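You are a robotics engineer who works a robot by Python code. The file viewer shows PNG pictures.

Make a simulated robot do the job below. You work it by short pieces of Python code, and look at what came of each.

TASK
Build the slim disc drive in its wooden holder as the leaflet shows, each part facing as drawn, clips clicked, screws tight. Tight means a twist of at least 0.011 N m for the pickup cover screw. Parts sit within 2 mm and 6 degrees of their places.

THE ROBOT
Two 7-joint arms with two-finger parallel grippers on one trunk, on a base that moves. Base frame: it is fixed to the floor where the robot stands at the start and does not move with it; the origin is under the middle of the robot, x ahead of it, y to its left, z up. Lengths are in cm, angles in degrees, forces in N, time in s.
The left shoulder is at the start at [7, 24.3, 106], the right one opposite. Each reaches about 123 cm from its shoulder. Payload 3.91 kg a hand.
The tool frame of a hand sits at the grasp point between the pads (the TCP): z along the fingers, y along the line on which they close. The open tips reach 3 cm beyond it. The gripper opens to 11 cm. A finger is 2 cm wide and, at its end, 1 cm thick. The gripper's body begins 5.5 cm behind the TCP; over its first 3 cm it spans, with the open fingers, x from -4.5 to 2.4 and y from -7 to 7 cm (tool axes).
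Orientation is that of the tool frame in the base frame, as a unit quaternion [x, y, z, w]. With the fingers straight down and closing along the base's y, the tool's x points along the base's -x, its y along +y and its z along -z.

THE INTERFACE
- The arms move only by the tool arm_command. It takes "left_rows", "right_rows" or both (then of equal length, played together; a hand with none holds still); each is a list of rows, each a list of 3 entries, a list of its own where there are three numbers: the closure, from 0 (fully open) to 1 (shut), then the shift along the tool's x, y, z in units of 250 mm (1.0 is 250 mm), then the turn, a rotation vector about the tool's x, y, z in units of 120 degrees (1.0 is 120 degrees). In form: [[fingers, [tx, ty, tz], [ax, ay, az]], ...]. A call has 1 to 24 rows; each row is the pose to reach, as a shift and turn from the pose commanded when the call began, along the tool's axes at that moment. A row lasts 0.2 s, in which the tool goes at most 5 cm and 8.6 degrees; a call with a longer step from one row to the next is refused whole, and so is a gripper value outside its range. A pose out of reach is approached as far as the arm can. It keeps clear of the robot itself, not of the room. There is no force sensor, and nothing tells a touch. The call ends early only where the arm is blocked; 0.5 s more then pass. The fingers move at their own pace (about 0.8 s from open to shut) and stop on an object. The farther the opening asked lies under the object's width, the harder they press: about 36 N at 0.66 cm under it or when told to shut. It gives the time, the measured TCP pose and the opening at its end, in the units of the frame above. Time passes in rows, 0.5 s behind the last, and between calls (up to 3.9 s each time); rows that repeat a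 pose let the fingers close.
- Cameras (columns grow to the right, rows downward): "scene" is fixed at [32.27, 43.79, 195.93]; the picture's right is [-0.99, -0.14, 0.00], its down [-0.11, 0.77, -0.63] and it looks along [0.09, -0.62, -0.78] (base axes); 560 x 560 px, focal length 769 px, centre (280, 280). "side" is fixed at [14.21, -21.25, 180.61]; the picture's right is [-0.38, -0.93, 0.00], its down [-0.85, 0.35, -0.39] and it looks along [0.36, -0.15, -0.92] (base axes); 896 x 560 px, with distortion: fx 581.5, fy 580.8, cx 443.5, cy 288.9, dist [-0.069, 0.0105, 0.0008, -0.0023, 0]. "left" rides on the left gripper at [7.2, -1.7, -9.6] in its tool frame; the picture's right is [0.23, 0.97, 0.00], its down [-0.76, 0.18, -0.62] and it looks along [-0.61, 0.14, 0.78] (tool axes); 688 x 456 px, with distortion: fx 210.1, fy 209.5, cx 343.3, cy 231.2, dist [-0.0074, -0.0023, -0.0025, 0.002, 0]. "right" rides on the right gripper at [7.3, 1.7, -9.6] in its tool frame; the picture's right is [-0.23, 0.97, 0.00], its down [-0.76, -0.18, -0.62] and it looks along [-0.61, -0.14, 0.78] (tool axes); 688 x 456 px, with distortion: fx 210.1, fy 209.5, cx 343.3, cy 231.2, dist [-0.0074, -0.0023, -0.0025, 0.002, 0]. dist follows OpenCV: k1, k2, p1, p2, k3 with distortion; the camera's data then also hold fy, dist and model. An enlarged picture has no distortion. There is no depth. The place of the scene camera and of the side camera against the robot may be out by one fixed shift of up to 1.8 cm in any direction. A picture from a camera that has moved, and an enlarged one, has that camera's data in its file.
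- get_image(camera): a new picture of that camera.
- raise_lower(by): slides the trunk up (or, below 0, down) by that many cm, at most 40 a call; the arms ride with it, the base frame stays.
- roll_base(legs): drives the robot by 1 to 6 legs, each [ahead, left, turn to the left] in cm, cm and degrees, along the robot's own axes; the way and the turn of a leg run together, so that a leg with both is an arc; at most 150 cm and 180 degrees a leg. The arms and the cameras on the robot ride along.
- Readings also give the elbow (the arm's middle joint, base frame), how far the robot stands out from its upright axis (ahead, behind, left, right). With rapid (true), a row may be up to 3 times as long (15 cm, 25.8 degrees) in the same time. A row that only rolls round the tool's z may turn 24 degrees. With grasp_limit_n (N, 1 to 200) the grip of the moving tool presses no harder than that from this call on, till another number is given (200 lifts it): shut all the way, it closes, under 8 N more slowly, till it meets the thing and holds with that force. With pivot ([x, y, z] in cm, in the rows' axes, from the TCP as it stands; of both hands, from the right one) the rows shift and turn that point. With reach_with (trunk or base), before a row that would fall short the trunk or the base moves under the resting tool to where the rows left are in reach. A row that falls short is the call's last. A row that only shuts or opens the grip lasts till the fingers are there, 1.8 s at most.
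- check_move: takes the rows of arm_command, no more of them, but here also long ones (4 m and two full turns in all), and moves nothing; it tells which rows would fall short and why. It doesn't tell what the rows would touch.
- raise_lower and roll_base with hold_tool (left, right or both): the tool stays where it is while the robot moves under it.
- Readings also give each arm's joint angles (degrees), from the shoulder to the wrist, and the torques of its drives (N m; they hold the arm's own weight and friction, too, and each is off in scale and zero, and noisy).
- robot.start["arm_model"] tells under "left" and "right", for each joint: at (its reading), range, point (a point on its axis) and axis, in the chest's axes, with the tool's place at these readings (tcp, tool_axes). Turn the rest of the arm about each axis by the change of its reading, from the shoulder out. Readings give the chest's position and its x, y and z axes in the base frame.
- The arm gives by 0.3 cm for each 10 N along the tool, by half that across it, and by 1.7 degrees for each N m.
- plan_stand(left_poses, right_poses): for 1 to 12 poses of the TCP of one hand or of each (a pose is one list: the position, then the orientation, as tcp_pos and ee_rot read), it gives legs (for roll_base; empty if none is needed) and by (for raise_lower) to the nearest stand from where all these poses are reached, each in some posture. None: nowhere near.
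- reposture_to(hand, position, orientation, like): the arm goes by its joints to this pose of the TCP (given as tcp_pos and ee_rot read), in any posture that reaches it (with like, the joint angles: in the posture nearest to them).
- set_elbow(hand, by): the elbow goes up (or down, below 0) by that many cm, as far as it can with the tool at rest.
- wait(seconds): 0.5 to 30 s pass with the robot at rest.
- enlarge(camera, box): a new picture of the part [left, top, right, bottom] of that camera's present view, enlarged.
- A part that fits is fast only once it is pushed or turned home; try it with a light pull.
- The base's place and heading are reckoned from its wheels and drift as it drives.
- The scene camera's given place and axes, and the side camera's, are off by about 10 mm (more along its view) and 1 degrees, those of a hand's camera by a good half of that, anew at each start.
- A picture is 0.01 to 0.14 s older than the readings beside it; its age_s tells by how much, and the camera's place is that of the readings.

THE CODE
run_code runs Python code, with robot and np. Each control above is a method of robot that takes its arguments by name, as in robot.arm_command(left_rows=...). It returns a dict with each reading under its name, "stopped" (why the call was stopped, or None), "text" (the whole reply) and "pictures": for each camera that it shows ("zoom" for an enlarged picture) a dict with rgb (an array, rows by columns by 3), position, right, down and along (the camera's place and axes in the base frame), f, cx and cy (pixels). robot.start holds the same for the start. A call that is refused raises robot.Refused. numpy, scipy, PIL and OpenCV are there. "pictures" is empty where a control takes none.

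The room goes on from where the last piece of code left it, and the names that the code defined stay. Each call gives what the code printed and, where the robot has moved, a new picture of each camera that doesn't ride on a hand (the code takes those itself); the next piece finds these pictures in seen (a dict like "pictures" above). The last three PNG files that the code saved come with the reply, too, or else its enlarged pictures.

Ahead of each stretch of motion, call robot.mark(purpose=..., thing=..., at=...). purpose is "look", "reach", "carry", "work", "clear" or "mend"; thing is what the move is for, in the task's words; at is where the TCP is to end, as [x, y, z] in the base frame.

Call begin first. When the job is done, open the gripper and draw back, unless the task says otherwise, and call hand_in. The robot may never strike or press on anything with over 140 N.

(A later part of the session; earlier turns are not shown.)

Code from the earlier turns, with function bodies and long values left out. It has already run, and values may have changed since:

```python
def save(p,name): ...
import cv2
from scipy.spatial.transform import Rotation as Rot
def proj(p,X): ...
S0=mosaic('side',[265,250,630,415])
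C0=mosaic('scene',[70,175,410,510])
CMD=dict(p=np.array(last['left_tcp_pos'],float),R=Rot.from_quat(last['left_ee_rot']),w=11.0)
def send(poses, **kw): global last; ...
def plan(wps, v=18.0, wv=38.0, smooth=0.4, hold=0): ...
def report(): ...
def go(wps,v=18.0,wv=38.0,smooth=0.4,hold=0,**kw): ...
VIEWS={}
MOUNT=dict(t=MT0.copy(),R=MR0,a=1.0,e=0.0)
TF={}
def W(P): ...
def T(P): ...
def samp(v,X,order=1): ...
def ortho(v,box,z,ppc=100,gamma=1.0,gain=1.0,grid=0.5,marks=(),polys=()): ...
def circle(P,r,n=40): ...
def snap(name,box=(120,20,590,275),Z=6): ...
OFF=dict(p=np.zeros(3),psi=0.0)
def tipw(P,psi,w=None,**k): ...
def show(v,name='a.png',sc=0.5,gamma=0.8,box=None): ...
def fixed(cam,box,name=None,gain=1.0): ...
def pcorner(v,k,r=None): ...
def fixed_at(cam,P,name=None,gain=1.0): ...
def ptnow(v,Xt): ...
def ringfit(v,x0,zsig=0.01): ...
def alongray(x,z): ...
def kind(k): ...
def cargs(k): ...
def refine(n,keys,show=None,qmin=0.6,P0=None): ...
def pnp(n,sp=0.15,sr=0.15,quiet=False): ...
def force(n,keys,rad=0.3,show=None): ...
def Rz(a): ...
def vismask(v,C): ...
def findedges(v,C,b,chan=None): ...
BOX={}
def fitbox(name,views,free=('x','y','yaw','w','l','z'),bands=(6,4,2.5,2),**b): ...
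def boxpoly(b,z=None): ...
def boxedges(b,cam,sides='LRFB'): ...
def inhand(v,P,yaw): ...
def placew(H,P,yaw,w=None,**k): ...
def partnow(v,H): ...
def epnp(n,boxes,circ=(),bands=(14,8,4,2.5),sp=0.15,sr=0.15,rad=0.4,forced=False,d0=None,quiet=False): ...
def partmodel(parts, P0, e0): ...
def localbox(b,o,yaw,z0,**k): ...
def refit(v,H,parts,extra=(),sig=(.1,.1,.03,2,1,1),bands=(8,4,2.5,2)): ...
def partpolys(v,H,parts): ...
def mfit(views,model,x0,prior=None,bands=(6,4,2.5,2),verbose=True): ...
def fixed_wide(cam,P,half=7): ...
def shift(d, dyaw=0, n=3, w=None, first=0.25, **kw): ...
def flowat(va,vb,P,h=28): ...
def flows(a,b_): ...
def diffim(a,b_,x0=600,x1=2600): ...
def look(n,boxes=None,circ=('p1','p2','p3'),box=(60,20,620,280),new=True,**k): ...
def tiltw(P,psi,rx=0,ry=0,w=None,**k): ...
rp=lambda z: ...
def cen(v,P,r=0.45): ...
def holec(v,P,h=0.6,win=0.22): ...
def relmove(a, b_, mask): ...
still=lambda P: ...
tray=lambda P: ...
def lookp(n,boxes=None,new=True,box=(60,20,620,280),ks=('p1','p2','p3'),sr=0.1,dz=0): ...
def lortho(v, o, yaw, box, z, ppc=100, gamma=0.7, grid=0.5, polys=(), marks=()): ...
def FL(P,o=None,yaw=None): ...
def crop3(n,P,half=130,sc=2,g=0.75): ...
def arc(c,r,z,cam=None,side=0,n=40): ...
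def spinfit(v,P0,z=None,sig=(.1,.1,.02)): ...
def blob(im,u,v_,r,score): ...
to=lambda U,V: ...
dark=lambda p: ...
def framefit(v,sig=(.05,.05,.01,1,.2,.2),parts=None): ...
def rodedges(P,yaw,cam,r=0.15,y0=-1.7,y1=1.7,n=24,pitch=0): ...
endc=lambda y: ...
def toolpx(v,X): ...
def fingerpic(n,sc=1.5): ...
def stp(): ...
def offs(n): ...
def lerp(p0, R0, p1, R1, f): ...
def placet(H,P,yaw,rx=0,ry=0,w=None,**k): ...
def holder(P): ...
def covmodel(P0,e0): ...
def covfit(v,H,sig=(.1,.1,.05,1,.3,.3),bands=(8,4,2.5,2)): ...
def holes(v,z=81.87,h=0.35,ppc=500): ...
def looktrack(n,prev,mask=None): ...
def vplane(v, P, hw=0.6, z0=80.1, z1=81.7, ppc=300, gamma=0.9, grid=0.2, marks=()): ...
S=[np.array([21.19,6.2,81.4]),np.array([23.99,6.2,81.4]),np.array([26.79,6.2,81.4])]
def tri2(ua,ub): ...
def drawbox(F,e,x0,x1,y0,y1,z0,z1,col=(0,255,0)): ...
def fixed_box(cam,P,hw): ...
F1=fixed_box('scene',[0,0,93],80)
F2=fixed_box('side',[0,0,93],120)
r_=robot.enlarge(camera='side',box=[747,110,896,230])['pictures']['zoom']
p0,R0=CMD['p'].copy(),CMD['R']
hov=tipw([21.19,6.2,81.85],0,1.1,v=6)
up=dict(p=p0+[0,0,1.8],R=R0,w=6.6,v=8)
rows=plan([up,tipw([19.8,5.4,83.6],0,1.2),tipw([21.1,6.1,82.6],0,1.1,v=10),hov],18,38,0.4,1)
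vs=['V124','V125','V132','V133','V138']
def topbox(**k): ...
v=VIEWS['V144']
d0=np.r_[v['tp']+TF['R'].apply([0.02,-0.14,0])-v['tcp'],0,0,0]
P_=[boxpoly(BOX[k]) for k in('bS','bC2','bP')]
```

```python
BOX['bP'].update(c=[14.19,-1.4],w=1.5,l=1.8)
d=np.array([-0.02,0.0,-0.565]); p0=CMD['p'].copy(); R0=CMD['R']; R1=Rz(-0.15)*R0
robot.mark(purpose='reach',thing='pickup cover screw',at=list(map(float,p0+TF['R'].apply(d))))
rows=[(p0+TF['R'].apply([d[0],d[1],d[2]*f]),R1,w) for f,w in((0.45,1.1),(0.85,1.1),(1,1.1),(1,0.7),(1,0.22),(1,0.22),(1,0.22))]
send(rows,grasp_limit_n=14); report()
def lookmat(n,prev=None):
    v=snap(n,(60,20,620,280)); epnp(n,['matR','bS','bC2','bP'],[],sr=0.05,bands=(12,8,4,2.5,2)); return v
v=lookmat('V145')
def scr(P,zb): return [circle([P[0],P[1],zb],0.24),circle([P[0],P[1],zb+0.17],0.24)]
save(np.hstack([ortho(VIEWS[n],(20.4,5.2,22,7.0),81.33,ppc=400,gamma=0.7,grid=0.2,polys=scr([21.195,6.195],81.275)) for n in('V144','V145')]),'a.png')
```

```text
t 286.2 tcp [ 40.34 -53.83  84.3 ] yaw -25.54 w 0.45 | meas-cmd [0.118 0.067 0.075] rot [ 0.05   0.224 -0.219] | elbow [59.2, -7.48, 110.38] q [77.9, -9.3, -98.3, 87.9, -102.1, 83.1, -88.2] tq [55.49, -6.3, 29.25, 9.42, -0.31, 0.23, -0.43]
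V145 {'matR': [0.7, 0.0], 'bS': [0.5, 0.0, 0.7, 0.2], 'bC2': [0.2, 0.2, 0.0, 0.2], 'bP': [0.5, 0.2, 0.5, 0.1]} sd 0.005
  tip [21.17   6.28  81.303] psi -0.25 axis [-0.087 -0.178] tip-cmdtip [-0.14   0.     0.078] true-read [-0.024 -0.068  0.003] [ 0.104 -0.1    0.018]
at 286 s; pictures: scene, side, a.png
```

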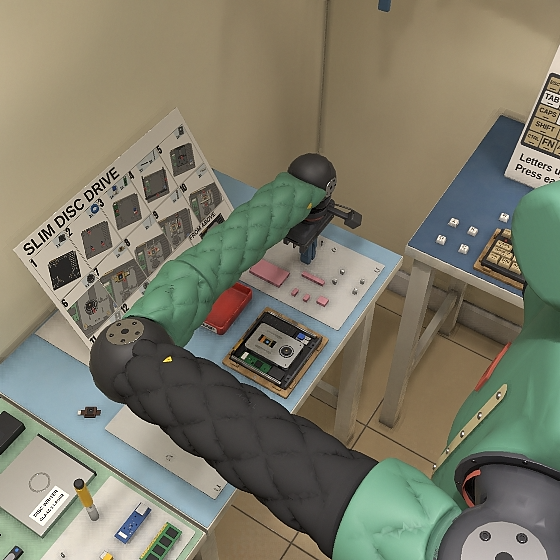

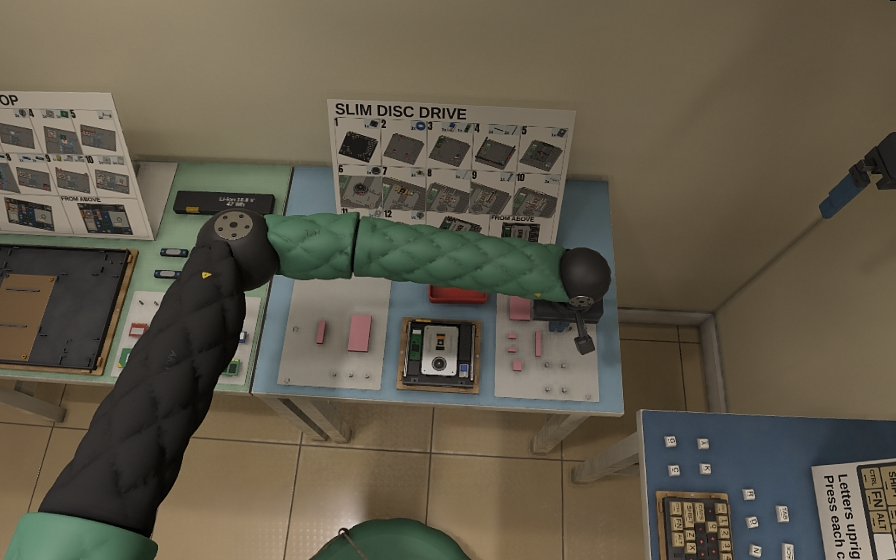

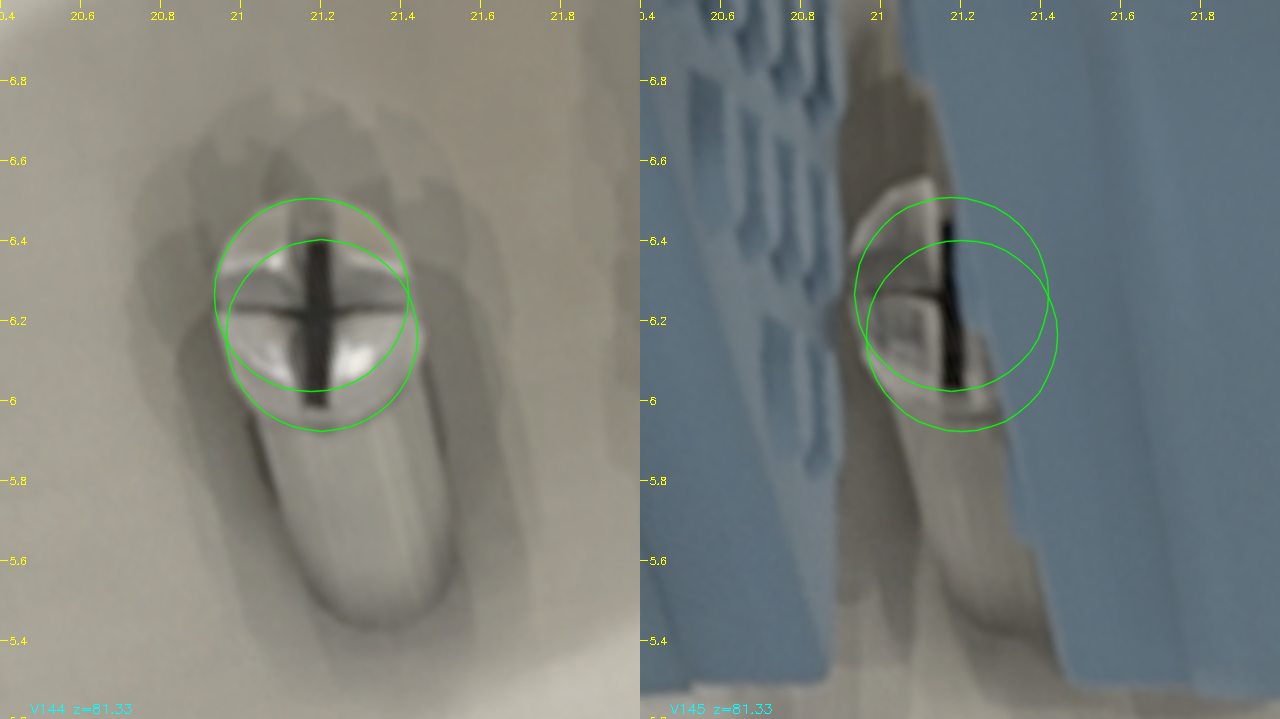

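```python
p0,R0=CMD['p'].copy(),CMD['R']
OFF['p']=np.array([-0.17,-0.05,0.06]); OFF['psi']=0.0
hov=tipw([-2.51,4.45,82.55],0,v=6)
robot.mark(purpose='carry',thing='pickup cover screw',at=list(map(float,hov['p'])))
go([dict(p=p0+[0,0,0.6],R=R0,v=3),dict(p=p0+[0,0,1.4],R=R0,v=7),tipw([19.5,5.8,83.8],0),tipw([-1.7,4.5,83.8],0),tipw([-2.48,4.45,83.2],0,v=8),hov],hold=1)
v=lookp('V146',ks=(),sr=0.05)
show(v,'b.png',sc=0.45)
save(np.hstack([ortho(v,(-3.3,3.6,-1.7,5.4),82.55,ppc=400,gamma=0.7,grid=0.2,polys=[circle([-2.5,4.4,81.96],0.13)])]),'a.png')
```

```text
t 289.0 tcp [ 48.66 -31.71  85.64] yaw -25.07 w 0.45 | meas-cmd [-0.05   0.041  0.15 ] rot [0.025 0.112 0.204] | elbow [67.29, 14.8, 112.24] q [80.2, 15.7, -99.3, 112.6, -103.8, 82.4, -88.0] tq [55.52, -2.05, 28.17, 8.33, -0.46, 0.18, -0.51]
V146 {'railL': [0.3, 0.3, 0.1, 0.3], 'railR': [0.6, 0.6, 0.1], 'bezS': [1.0], 'lugL': [1.4, 1.4, 1.0], 'lever2': [0.4, 0.2]} sd 0.005
  tip [-2.454  4.372 82.522] psi 0.26 axis [0.015 0.001] tip-cmdtip [-0.114 -0.128  0.032] true-read [-0.099 -0.066 -0.118] [-0.038 -0.106  0.054]
at 289 s; pictures: scene, side, b.png, a.png
```

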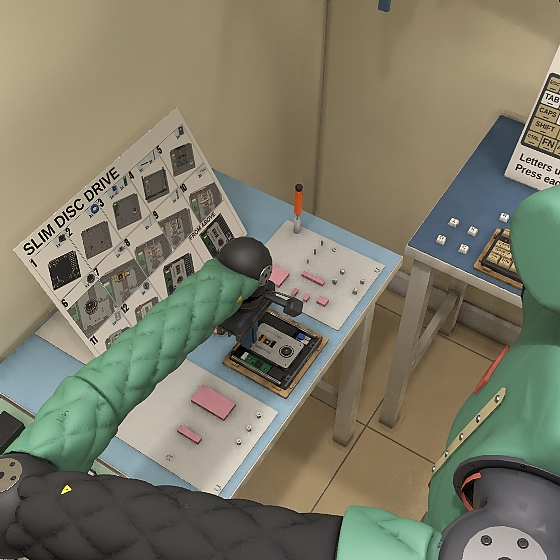

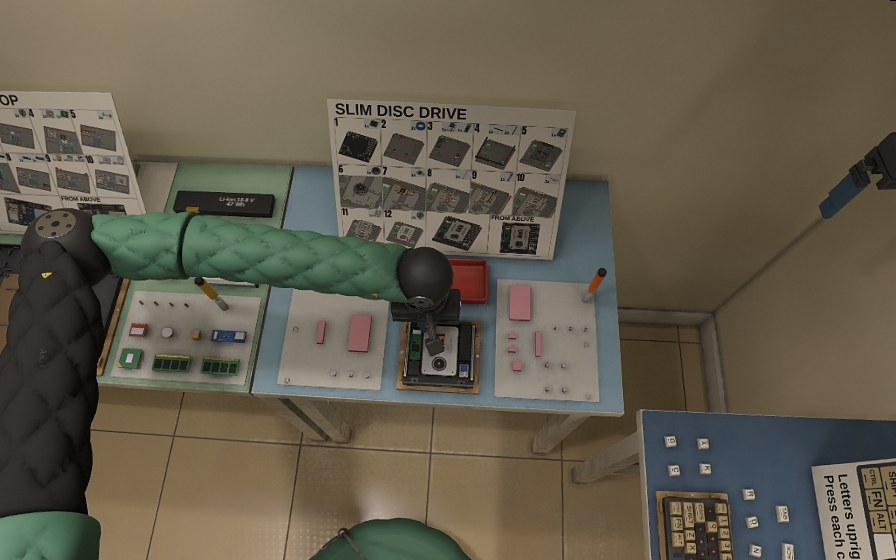

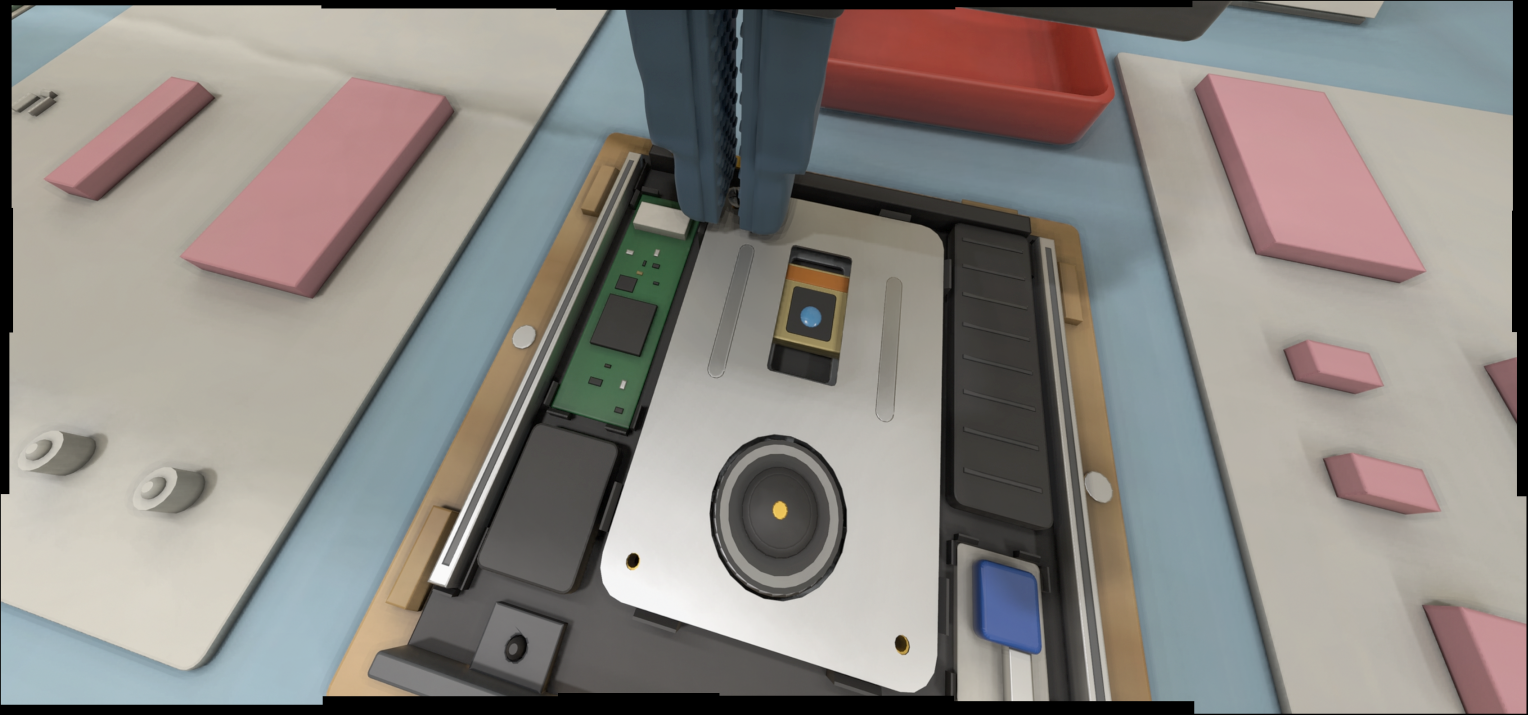

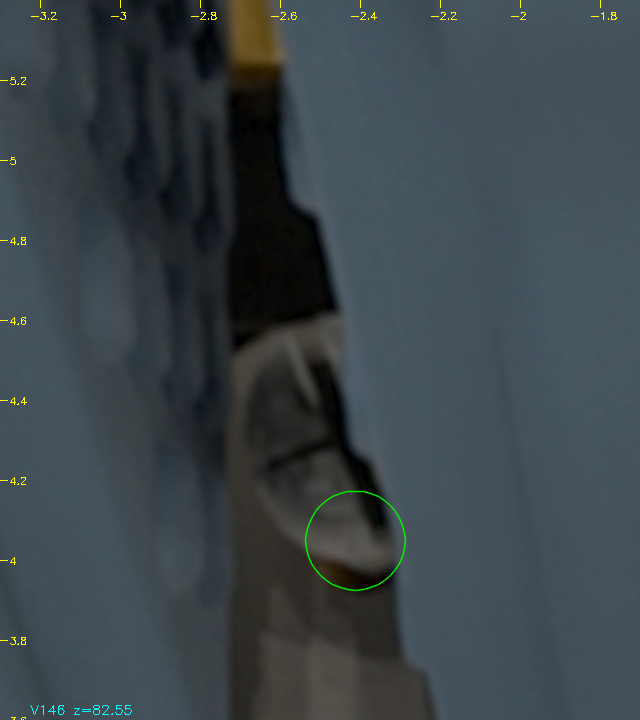

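```python
def toolortho(v,z=2.97,h=0.55,ppc=500,c=(0,0),gamma=0.8,polys=(),norm=True):
    xs=c[0]+np.arange(-h,h,1/ppc); ys=c[1]+np.arange(h*0.8,-h*0.8,-1/ppc)   # rows: tool x (towards the camera is down); columns: -tool y
    Y,X=np.meshgrid(ys,xs); G=np.stack([X,Y,np.full_like(X,z)],-1).reshape(-1,3)
    o=samp(v,(v['tp']+v['tR'].apply(G)).reshape(*X.shape,3)).astype(float)
    if norm: o=o/np.percentile(o.max(-1),99.7)*255
    o=np.clip(255*(o/255.)**gamma,0,255).astype(np.uint8).copy()
    for t in np.arange(-2,2.01,0.1):
        r=int(round((t-xs[0])*ppc)); q=int(round((ys[0]-t)*ppc))
        cv2.line(o,(0,r),(7,r),(255,255,0),1); cv2.putText(o,'%.1f'%t,(9,r+4),0,0.35,(255,255,0),1); cv2.line(o,(q,0),(q,7),(255,255,0),1); cv2.putText(o,'%.1f'%t,(q-10,19),0,0.35,(255,255,0),1)
    cam=MOUNT['t']
    for pl in polys:
        P=cam+(pl-cam)*((z-cam[2])/(pl[:,2]-cam[2]))[:,None]
        cv2.polylines(o,[np.round(np.c_[(ys[0]-P[:,1])*ppc,(P[:,0]-xs[0])*ppc]).astype(np.int32)],True,(0,255,0),1,cv2.LINE_AA)
    cv2.putText(o,v.get('name',''),(40,o.shape[0]-6),0,0.45,(0,255,255),1); return o
def scrT(x,y,zb,tx=0,ty=0,L=0.3):
    R=Rot.from_euler('xy',[tx,ty],degrees=True); a=np.linspace(0,2*np.pi,50); C=lambda r,z:np.array([x,y,zb])+R.apply(np.c_[r*np.cos(a),r*np.sin(a),np.full(50,z)])
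    return [C(0.24,0),C(0.24,-0.17),C(0.095,L)]
def close(v,n=4,X=(0,0,3)):
    # several enlarged pictures of the fingertips, averaged, with the pose of view v
    cam=MOUNT; Y=MOUNT['R'].inv().apply(np.array(X,float)-MOUNT['t']); u=Y[:2]/Y[2]*210+[343.3,231.2]
    box=[int(u[0]-57),int(u[1]-38),int(u[0]+58),int(u[1]+38)]
    ps=[robot.enlarge(camera='left',box=box)['pictures']['zoom'] for i in range(n)]
    q=dict(v); q.update(rgb=np.mean([p['rgb'] for p in ps],0).astype(np.float32),f=ps[0]['f'],cx=ps[0]['cx'],cy=ps[0]['cy']); return q
c146=close(VIEWS['V146'])
save(np.hstack([toolortho(VIEWS['V145'],polys=scrT(0.05,-0.01,3.03)),toolortho(VIEWS['V146']),toolortho(c146,polys=scrT(0.12,0,3.03))]),'a.png')
print(c146['rgb'].shape,c146['f'])
```

```text
code241:6: RuntimeWarning: invalid value encountered in power
  o=np.clip(255*(o/255.)**gamma,0,255).astype(np.uint8).copy()
code241:6: RuntimeWarning: invalid value encountered in cast
  o=np.clip(255*(o/255.)**gamma,0,255).astype(np.uint8).copy()
(452, 688, 3) 1246.8
at 289 s; pictures: a.png
```

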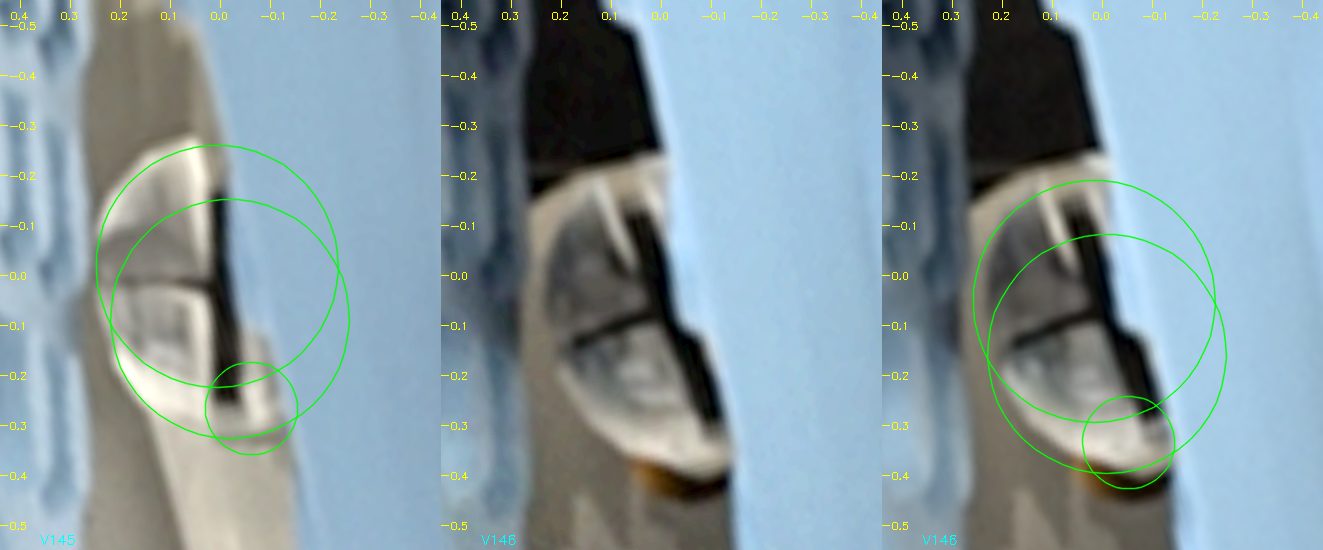

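```python
def covnow(v,P=(0,0.4,81.96),bands=(6,4,2.5,2)):
    P=np.array(P,float); x=mfit([v],covmodel(P,np.zeros(3)),np.zeros(6),prior=lambda x:x/np.array([.1,.1,.01,1,.1,.1]),bands=bands)
    R=Rot.from_euler('zyx',x[3:],degrees=True); return P+x[:3]+R.apply([[-2.5,4,0],[-2.5,-4,0],[2.5,-4,0]])
v=VIEWS['V146']; hs=covnow(v); print(hs)
def toolT(v,X): return T(v['tp']+v['tR'].apply(np.array(X,float)))
print('screw head bottom',toolT(v,[0.115,-0.015,3.03]))
save(holes(v),'a.png')
hl=v['tR'].inv().apply(W(circle(hs[0],0.13))-v['tp'])
save(toolortho(c146,polys=[hl],ppc=700),'b.png')
```

```text
fit [ 0.019 -0.007  0.004  0.081  0.017  0.046] n 147 med 0.2
[[-2.486  4.389 81.968]
 [-2.475 -3.611 81.962]
 [ 2.525 -3.604 81.96 ]]
screw head bottom [-2.439  4.257 82.492]
at 289 s; pictures: a.png, b.png
```

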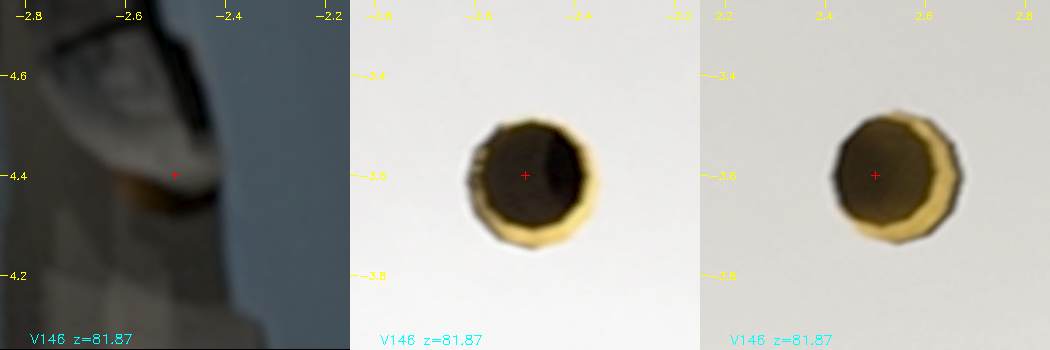

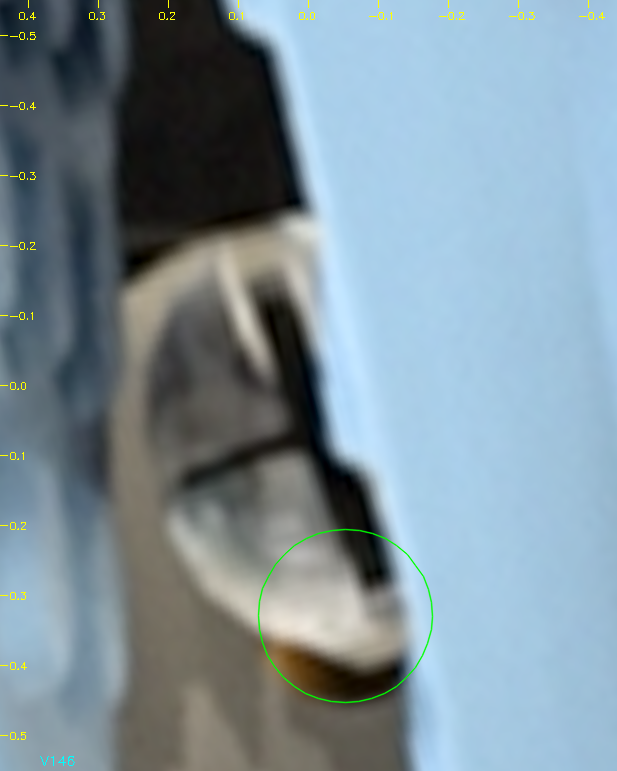

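```python
d=[-0.035,0.115,-0.31]
robot.mark(purpose='carry',thing='pickup cover screw',at=list(map(float,CMD['p']+TF['R'].apply(d))))
shift(d,0,n=5,first=0.1)
v=lookp('V147',ks=(),sr=0.05); c147=close(v,2); hs=covnow(v)
print(hs[0],'screw',toolT(v,[0.115,-0.015,3.03]))
hl=v['tR'].inv().apply(W(circle(hs[0],0.13))-v['tp'])
save(np.hstack([toolortho(c146,ppc=600),toolortho(c147,polys=[hl],ppc=600)]),'b.png')
```

```text
t 290.1 tcp [ 48.91 -31.6   85.36] yaw -25.07 w 0.19 | meas-cmd [0.081 0.169 0.18 ] rot [0.025 0.112 0.204] | elbow [67.22, 14.46, 112.46] q [80.1, 15.7, -99.4, 112.3, -103.9, 82.3, -88.3] tq [53.18, -2.26, 26.47, 8.31, -0.33, 0.19, -0.32]
V147 {'railL': [0.4, 0.4, 0.2, 0.2], 'railR': [0.6, 0.6, 0.0], 'bezS': [0.9], 'lugL': [1.3, 1.7, 1.1], 'lever2': [0.5]} sd 0.005
  tip [-2.503  4.518 82.272] psi 0.22 axis [0.009 0.007] tip-cmdtip [-0.128 -0.097  0.092] true-read [ 0.059 -0.099 -0.088] [-0.036 -0.114  0.017]
  fit [0.015 0.004 0.004 0.03  0.014 0.02 ] n 140 med 0.15
[-2.487  4.402 81.966] screw [-2.487  4.403 82.242]
at 290 s; pictures: scene, side, b.png
```

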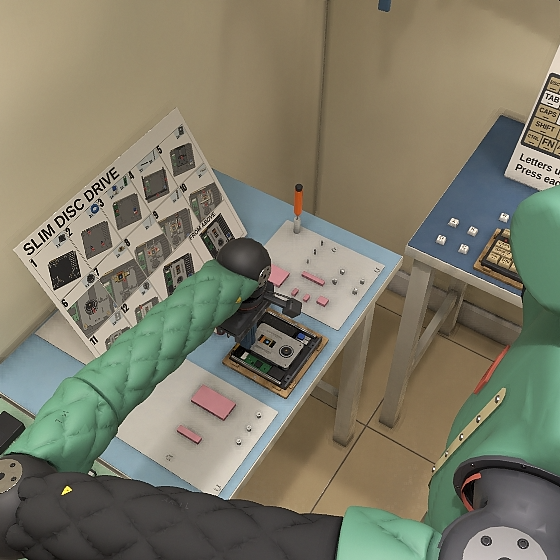

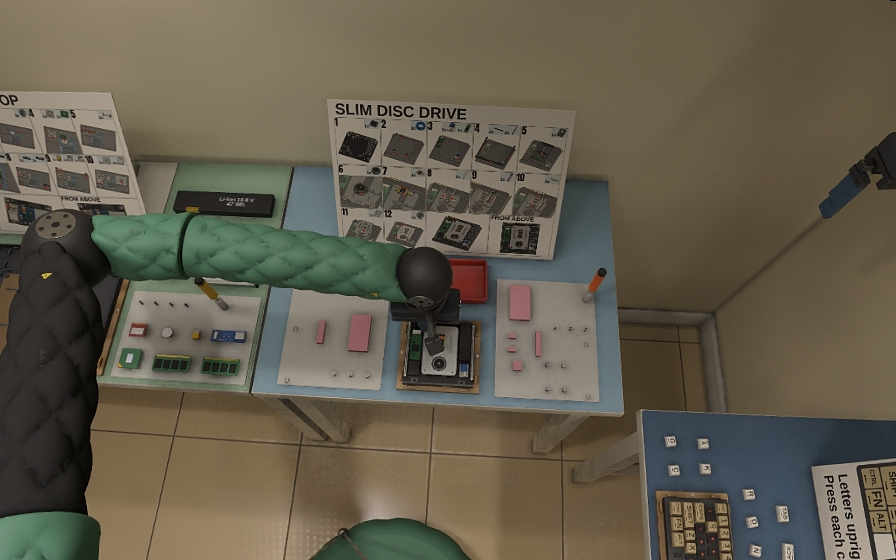

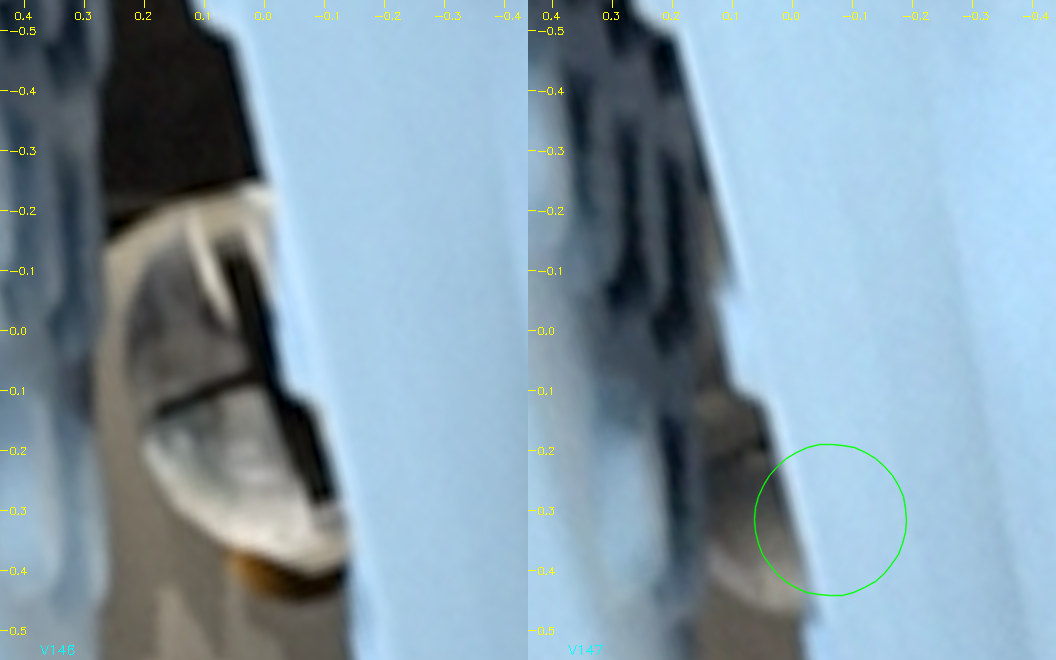

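```python
p0,R0=CMD['p'].copy(),CMD['R']
robot.mark(purpose='clear',thing='pickup cover screw',at=list(map(float,p0+[0,0,0.7])))
send([(p0+[0,0,0.25],R0,0.22),(p0+[0,0,0.55],R0,1.2),(p0+[0,0,0.7],R0,1.2),(p0+[0,0,0.7],R0,1.2)]); report()
v=lookp('V148',ks=(),sr=0.05); hs=covnow(v); c148=close(v,2,(0,0,3.8)); print(hs[0])
def scrP(P,zb): return [circle([P[0],P[1],zb],0.24),circle([P[0],P[1],zb+0.17],0.24)]
save(np.hstack([ortho(c148,(-3.1,3.8,-1.9,5.1),82.13,ppc=550,gamma=0.6,gain=1.3,grid=0.2,polys=p) for p in([],scrP([-2.5,4.4],82.08))]),'a.png')
```

```text
t 291.2 tcp [ 48.81 -31.76  86.02] yaw -25.07 w 1.22 | meas-cmd [-0.019  0.009  0.14 ] rot [0.137 0.087 0.204] | elbow [67.28, 14.85, 112.52] q [80.5, 15.6, -99.1, 112.5, -103.3, 82.7, -88.1] tq [55.39, -3.59, 28.11, 8.78, -0.36, 0.24, -0.25]
V148 {'gold': [0.8, 1.5], 'railL': [0.4, 0.3, 0.0, 0.3], 'railR': [0.5, 0.5, 0.0], 'bezS': [1.0], 'lugL': [1.4, 1.4, 1.0], 'lever2': [0.4, 0.1]} sd 0.005
  tip [-2.383  4.49  82.897] psi 0.22 axis [-0.055 -0.101] tip-cmdtip [-0.008 -0.125  0.017] true-read [-0.005 -0.099 -0.123] [-0.044 -0.019  0.015]
  fit [0.016 0.004 0.003 0.02  0.014 0.005] n 148 med 0.2
[-2.485  4.403 81.964]
code23:18: RuntimeWarning: invalid value encountered in power
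  o=np.clip(255*(o/255.*gain)**gamma,0,255).astype(np.uint8).copy()
code23:18: RuntimeWarning: invalid value encountered in cast
  o=np.clip(255*(o/255.*gain)**gamma,0,255).astype(np.uint8).copy()
at 291 s; pictures: scene, side, a.png
```

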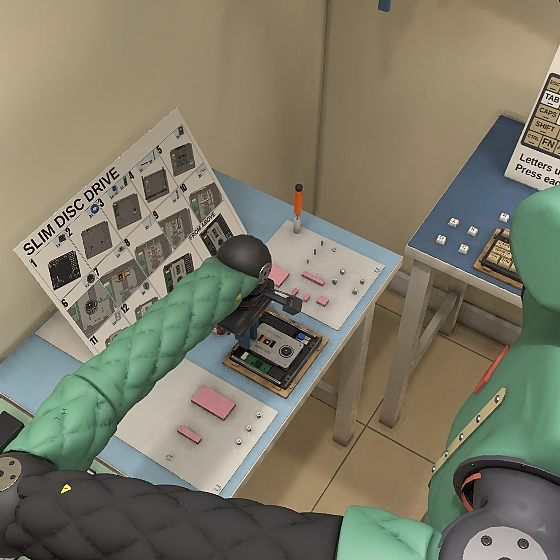

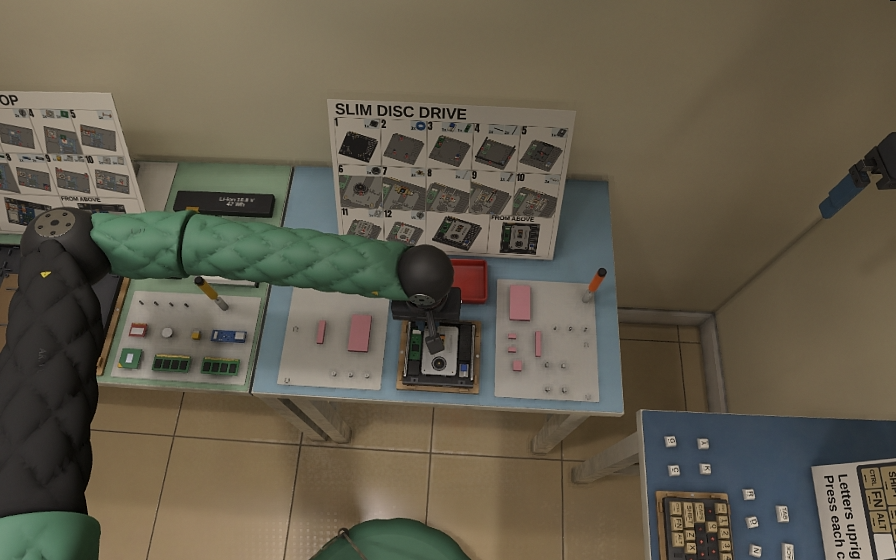

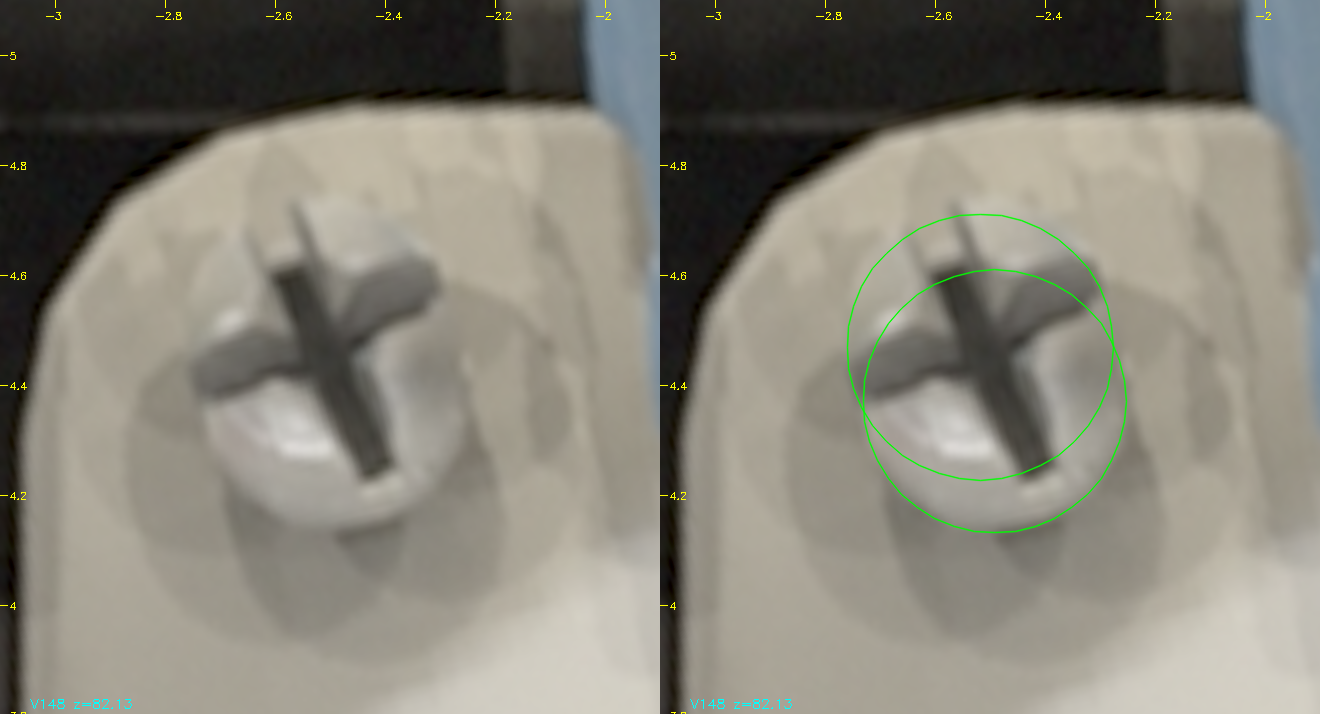

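```python
p0,R0=CMD['p'].copy(),CMD['R']
OFF['p']=np.array([-0.12,-0.04,0.08])
hov=tipw([23.995,6.22,81.85],0,1.1,v=6)
robot.mark(purpose='reach',thing='pickup cover screw',at=list(map(float,hov['p'])))
go([tipw([-1.5,4.5,83.7],0,1.2,v=10),tipw([22.6,5.6,83.6],0,1.1),tipw([23.9,6.1,82.6],0,1.1,v=10),hov],hold=1)
v=lookmat('V149')
save(np.hstack([ortho(v,(23.2,5.2,24.8,7.0),81.33,ppc=400,gamma=0.8,grid=0.2,polys=scr([23.995,6.195],81.275)),ortho(v,(26.0,5.2,27.6,7.0),81.33,ppc=400,gamma=0.8,grid=0.2,polys=scr([26.795,6.195],81.275))]),'a.png')
save(fixed_wide('scene',[27,12.2,89]),'b.png'); save(fixed_at('side',[-2.5,2.4,82]),'c.png')
```

```text
t 293.9 tcp [ 39.02 -56.43  84.85] yaw -25.07 w 1.22 | meas-cmd [ 0.013 -0.005  0.08 ] rot [0.137 0.087 0.204] | elbow [57.78, -9.5, 110.74] q [77.9, -12.3, -97.6, 84.8, -101.7, 83.8, -88.1] tq [54.31, -6.32, 29.57, 6.99, -0.33, 0.12, -0.3]
V149 {'matR': [0.6, 0.1], 'bS': [0.3, 0.2, 0.4, 0.2], 'bC2': [0.6, 0.2, 0.3, 0.0], 'bP': [0.2, 0.2, 0.2, 0.1]} sd 0.009
  tip [24.043  6.202 81.718] psi 0.20 axis [-0.176 -0.151] tip-cmdtip [-0.072 -0.058 -0.052] true-read [-0.061 -0.064 -0.132] [ 0.087 -0.026 -0.008]
at 294 s; pictures: scene, side, a.png, b.png, c.png
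```

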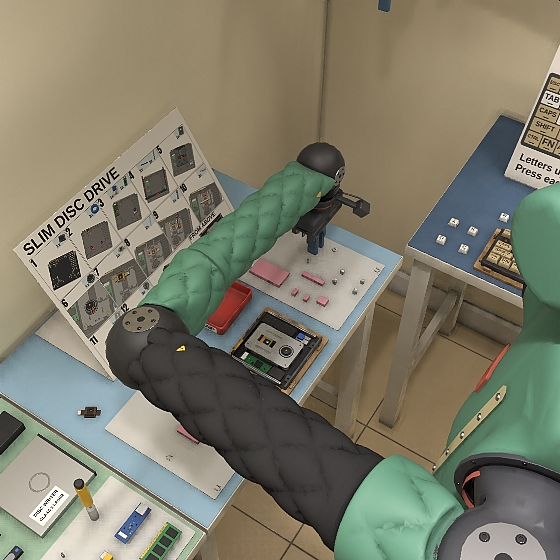

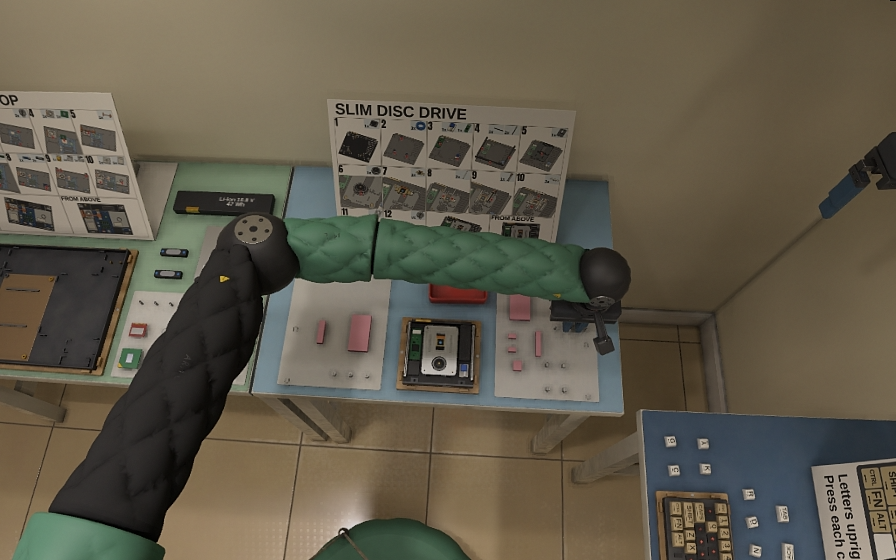

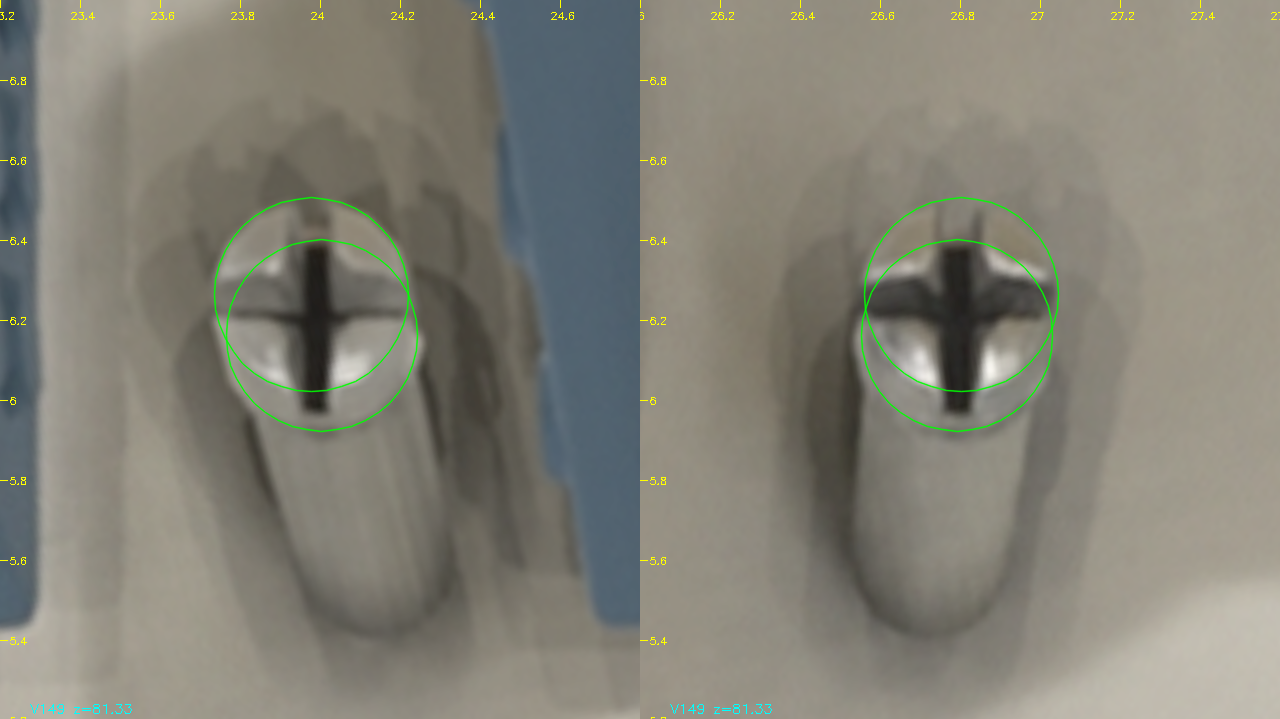

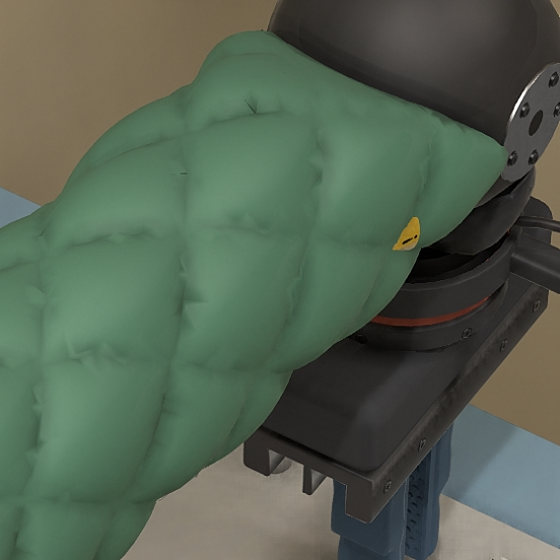

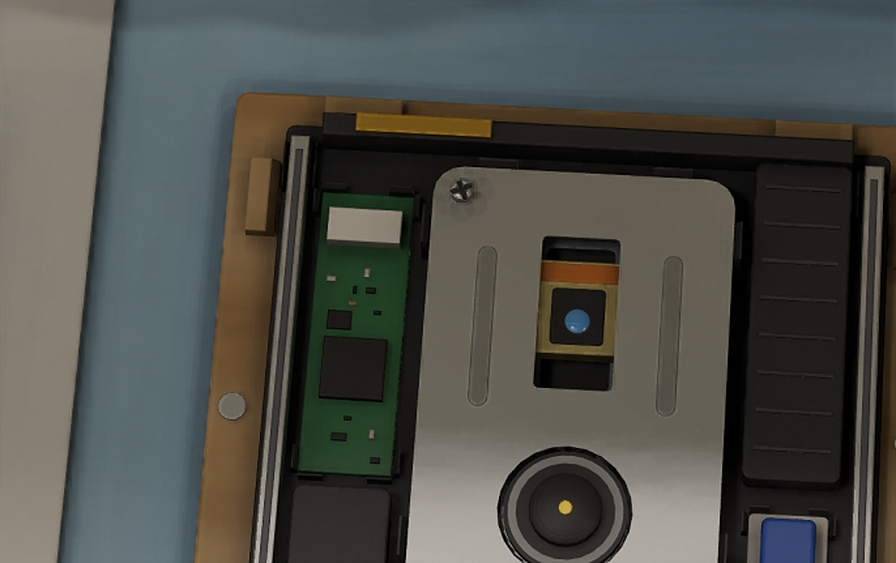

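```python
d=np.array([-0.03,0.0,-0.54]); p0=CMD['p'].copy(); R0=CMD['R']
robot.mark(purpose='reach',thing='pickup cover screw',at=list(map(float,p0+TF['R'].apply(d))))
rows=[(p0+TF['R'].apply([d[0],d[1],d[2]*f]),R0,w) for f,w in((0.45,1.1),(0.85,1.1),(1,1.1),(1,0.7),(1,0.25),(1,0.25),(1,0.25))]
send(rows,grasp_limit_n=14); report()
v=lookmat('V150'); c150=close(v,2)
def toolof(v,P): return v['tR'].inv().apply(W(P)-v['tp'])
X=toolof(v,[23.995,6.19,81.275]); print(X)
save(np.hstack([toolortho(c150,z=X[2]-0.055,polys=scrT(*X,L=0.25)),toolortho(c150,z=X[2]-0.055)]),'a.png')
```

```text
t 295.9 tcp [ 38.98 -56.28  84.43] yaw -25.18 w 0.43 | meas-cmd [-0.04   0.118  0.2  ] rot [-0.285  0.299  0.092] | elbow [57.93, -9.42, 110.51] q [77.6, -12.1, -97.9, 84.9, -102.1, 83.2, -88.2] tq [52.86, -5.29, 27.06, 7.83, -0.2, 0.36, -0.37]
V150 {'matR': [0.8, 0.3], 'bS': [0.4, 0.2, 0.5, 0.2], 'bC2': [0.5, 0.2, 0.2, 0.0], 'bP': [0.4, 0.2, 0.2, 0.1]} sd 0.009
  tip [23.971  6.193 81.251] psi 0.16 axis [ 0.201 -0.054] tip-cmdtip [-0.114 -0.067  0.021] true-read [-0.035  0.022 -0.179] [ 0.128 -0.164  0.07 ]
[ 0.003 -0.024  2.977]
at 296 s; pictures: scene, side, a.png
```

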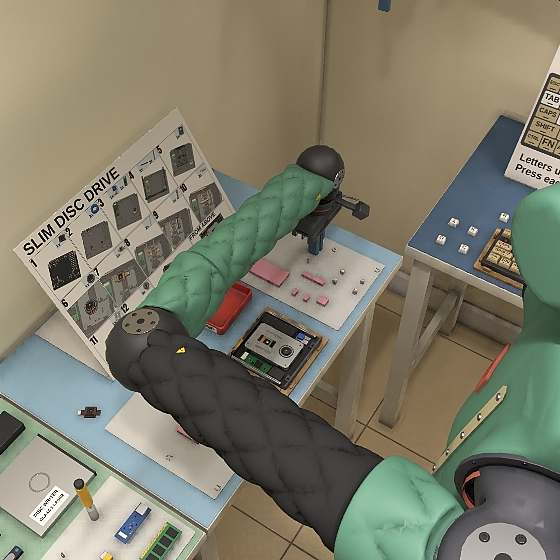

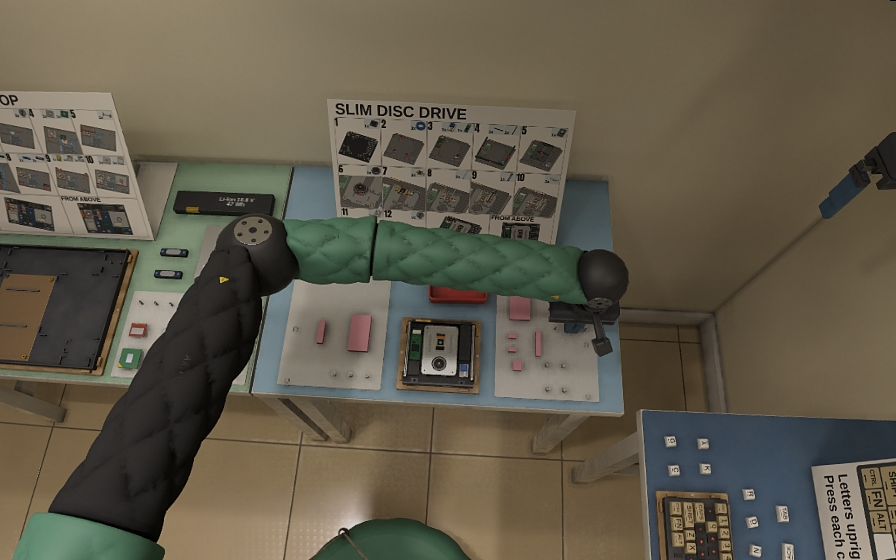

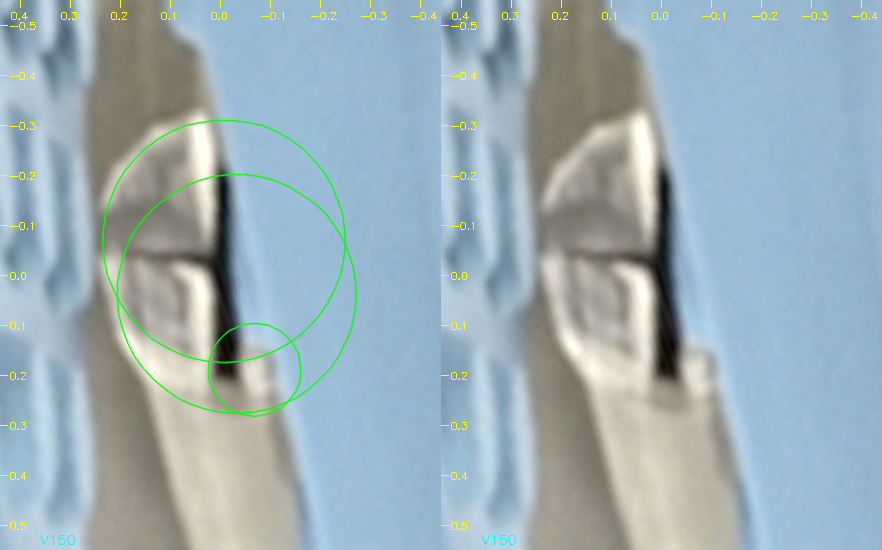

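```python
p0,R0=CMD['p'].copy(),CMD['R']
OFF['p']=np.array([-0.14,-0.08,0.05])
hov=tipw([-2.505,-3.6,82.55],0,v=6)
robot.mark(purpose='carry',thing='pickup cover screw',at=list(map(float,hov['p'])))
go([dict(p=p0+[0,0,0.6],R=R0,v=3),dict(p=p0+[0,0,1.4],R=R0,v=7),tipw([22.3,5.4,83.8],0),tipw([-1.7,-3.3,83.8],0),tipw([-2.48,-3.6,83.2],0,v=8),hov],hold=1)
v=lookp('V151',ks=(),sr=0.05); c151=close(v,2); hs=covnow(v); print(hs)
hl=v['tR'].inv().apply(W(circle(hs[1],0.13))-v['tp'])
save(np.hstack([toolortho(c150,z=2.92,h=0.6),toolortho(c151,z=2.92,h=0.6),toolortho(c151,z=2.92,h=0.6,polys=[hl]+scrT(0,-0.015,2.977,L=0.25))]),'a.png')
```

```text
t 298.8 tcp [ 41.31 -28.08  85.79] yaw -25.07 w 0.22 | meas-cmd [-0.158  0.224  0.29 ] rot [0.    0.    0.204] | elbow [67.27, 14.88, 111.23] q [79.5, 15.6, -100.8, 121.5, -106.2, 83.7, -78.9] tq [51.91, -1.76, 26.5, 9.59, -0.25, 0.37, -0.35]
V151 {'railL': [0.6, 0.8, 0.4], 'railR': [0.7, 0.6, 0.3, 1.9], 'bezS': [0.3, 0.4], 'lugR': [0.3, 0.9, 0.4], 'lugL': [0.2, 0.6, 1.2], 'lever2': [1.2, 0.1, 1.2]} sd 0.015
  tip [-2.627 -3.681 82.561] psi 0.83 axis [1.417 0.987] tip-cmdtip [-0.262 -0.161  0.061] true-read [-0.201  0.026 -0.23 ] [-1.704 -0.278  0.636]
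  fit [-0.045  0.013 -0.002  0.402  0.031  0.01 ] n 73 med 0.17
[[-2.573  4.396 81.96 ]
 [-2.517 -3.604 81.959]
 [ 2.483 -3.569 81.956]]
at 299 s; pictures: scene, side, a.png
```

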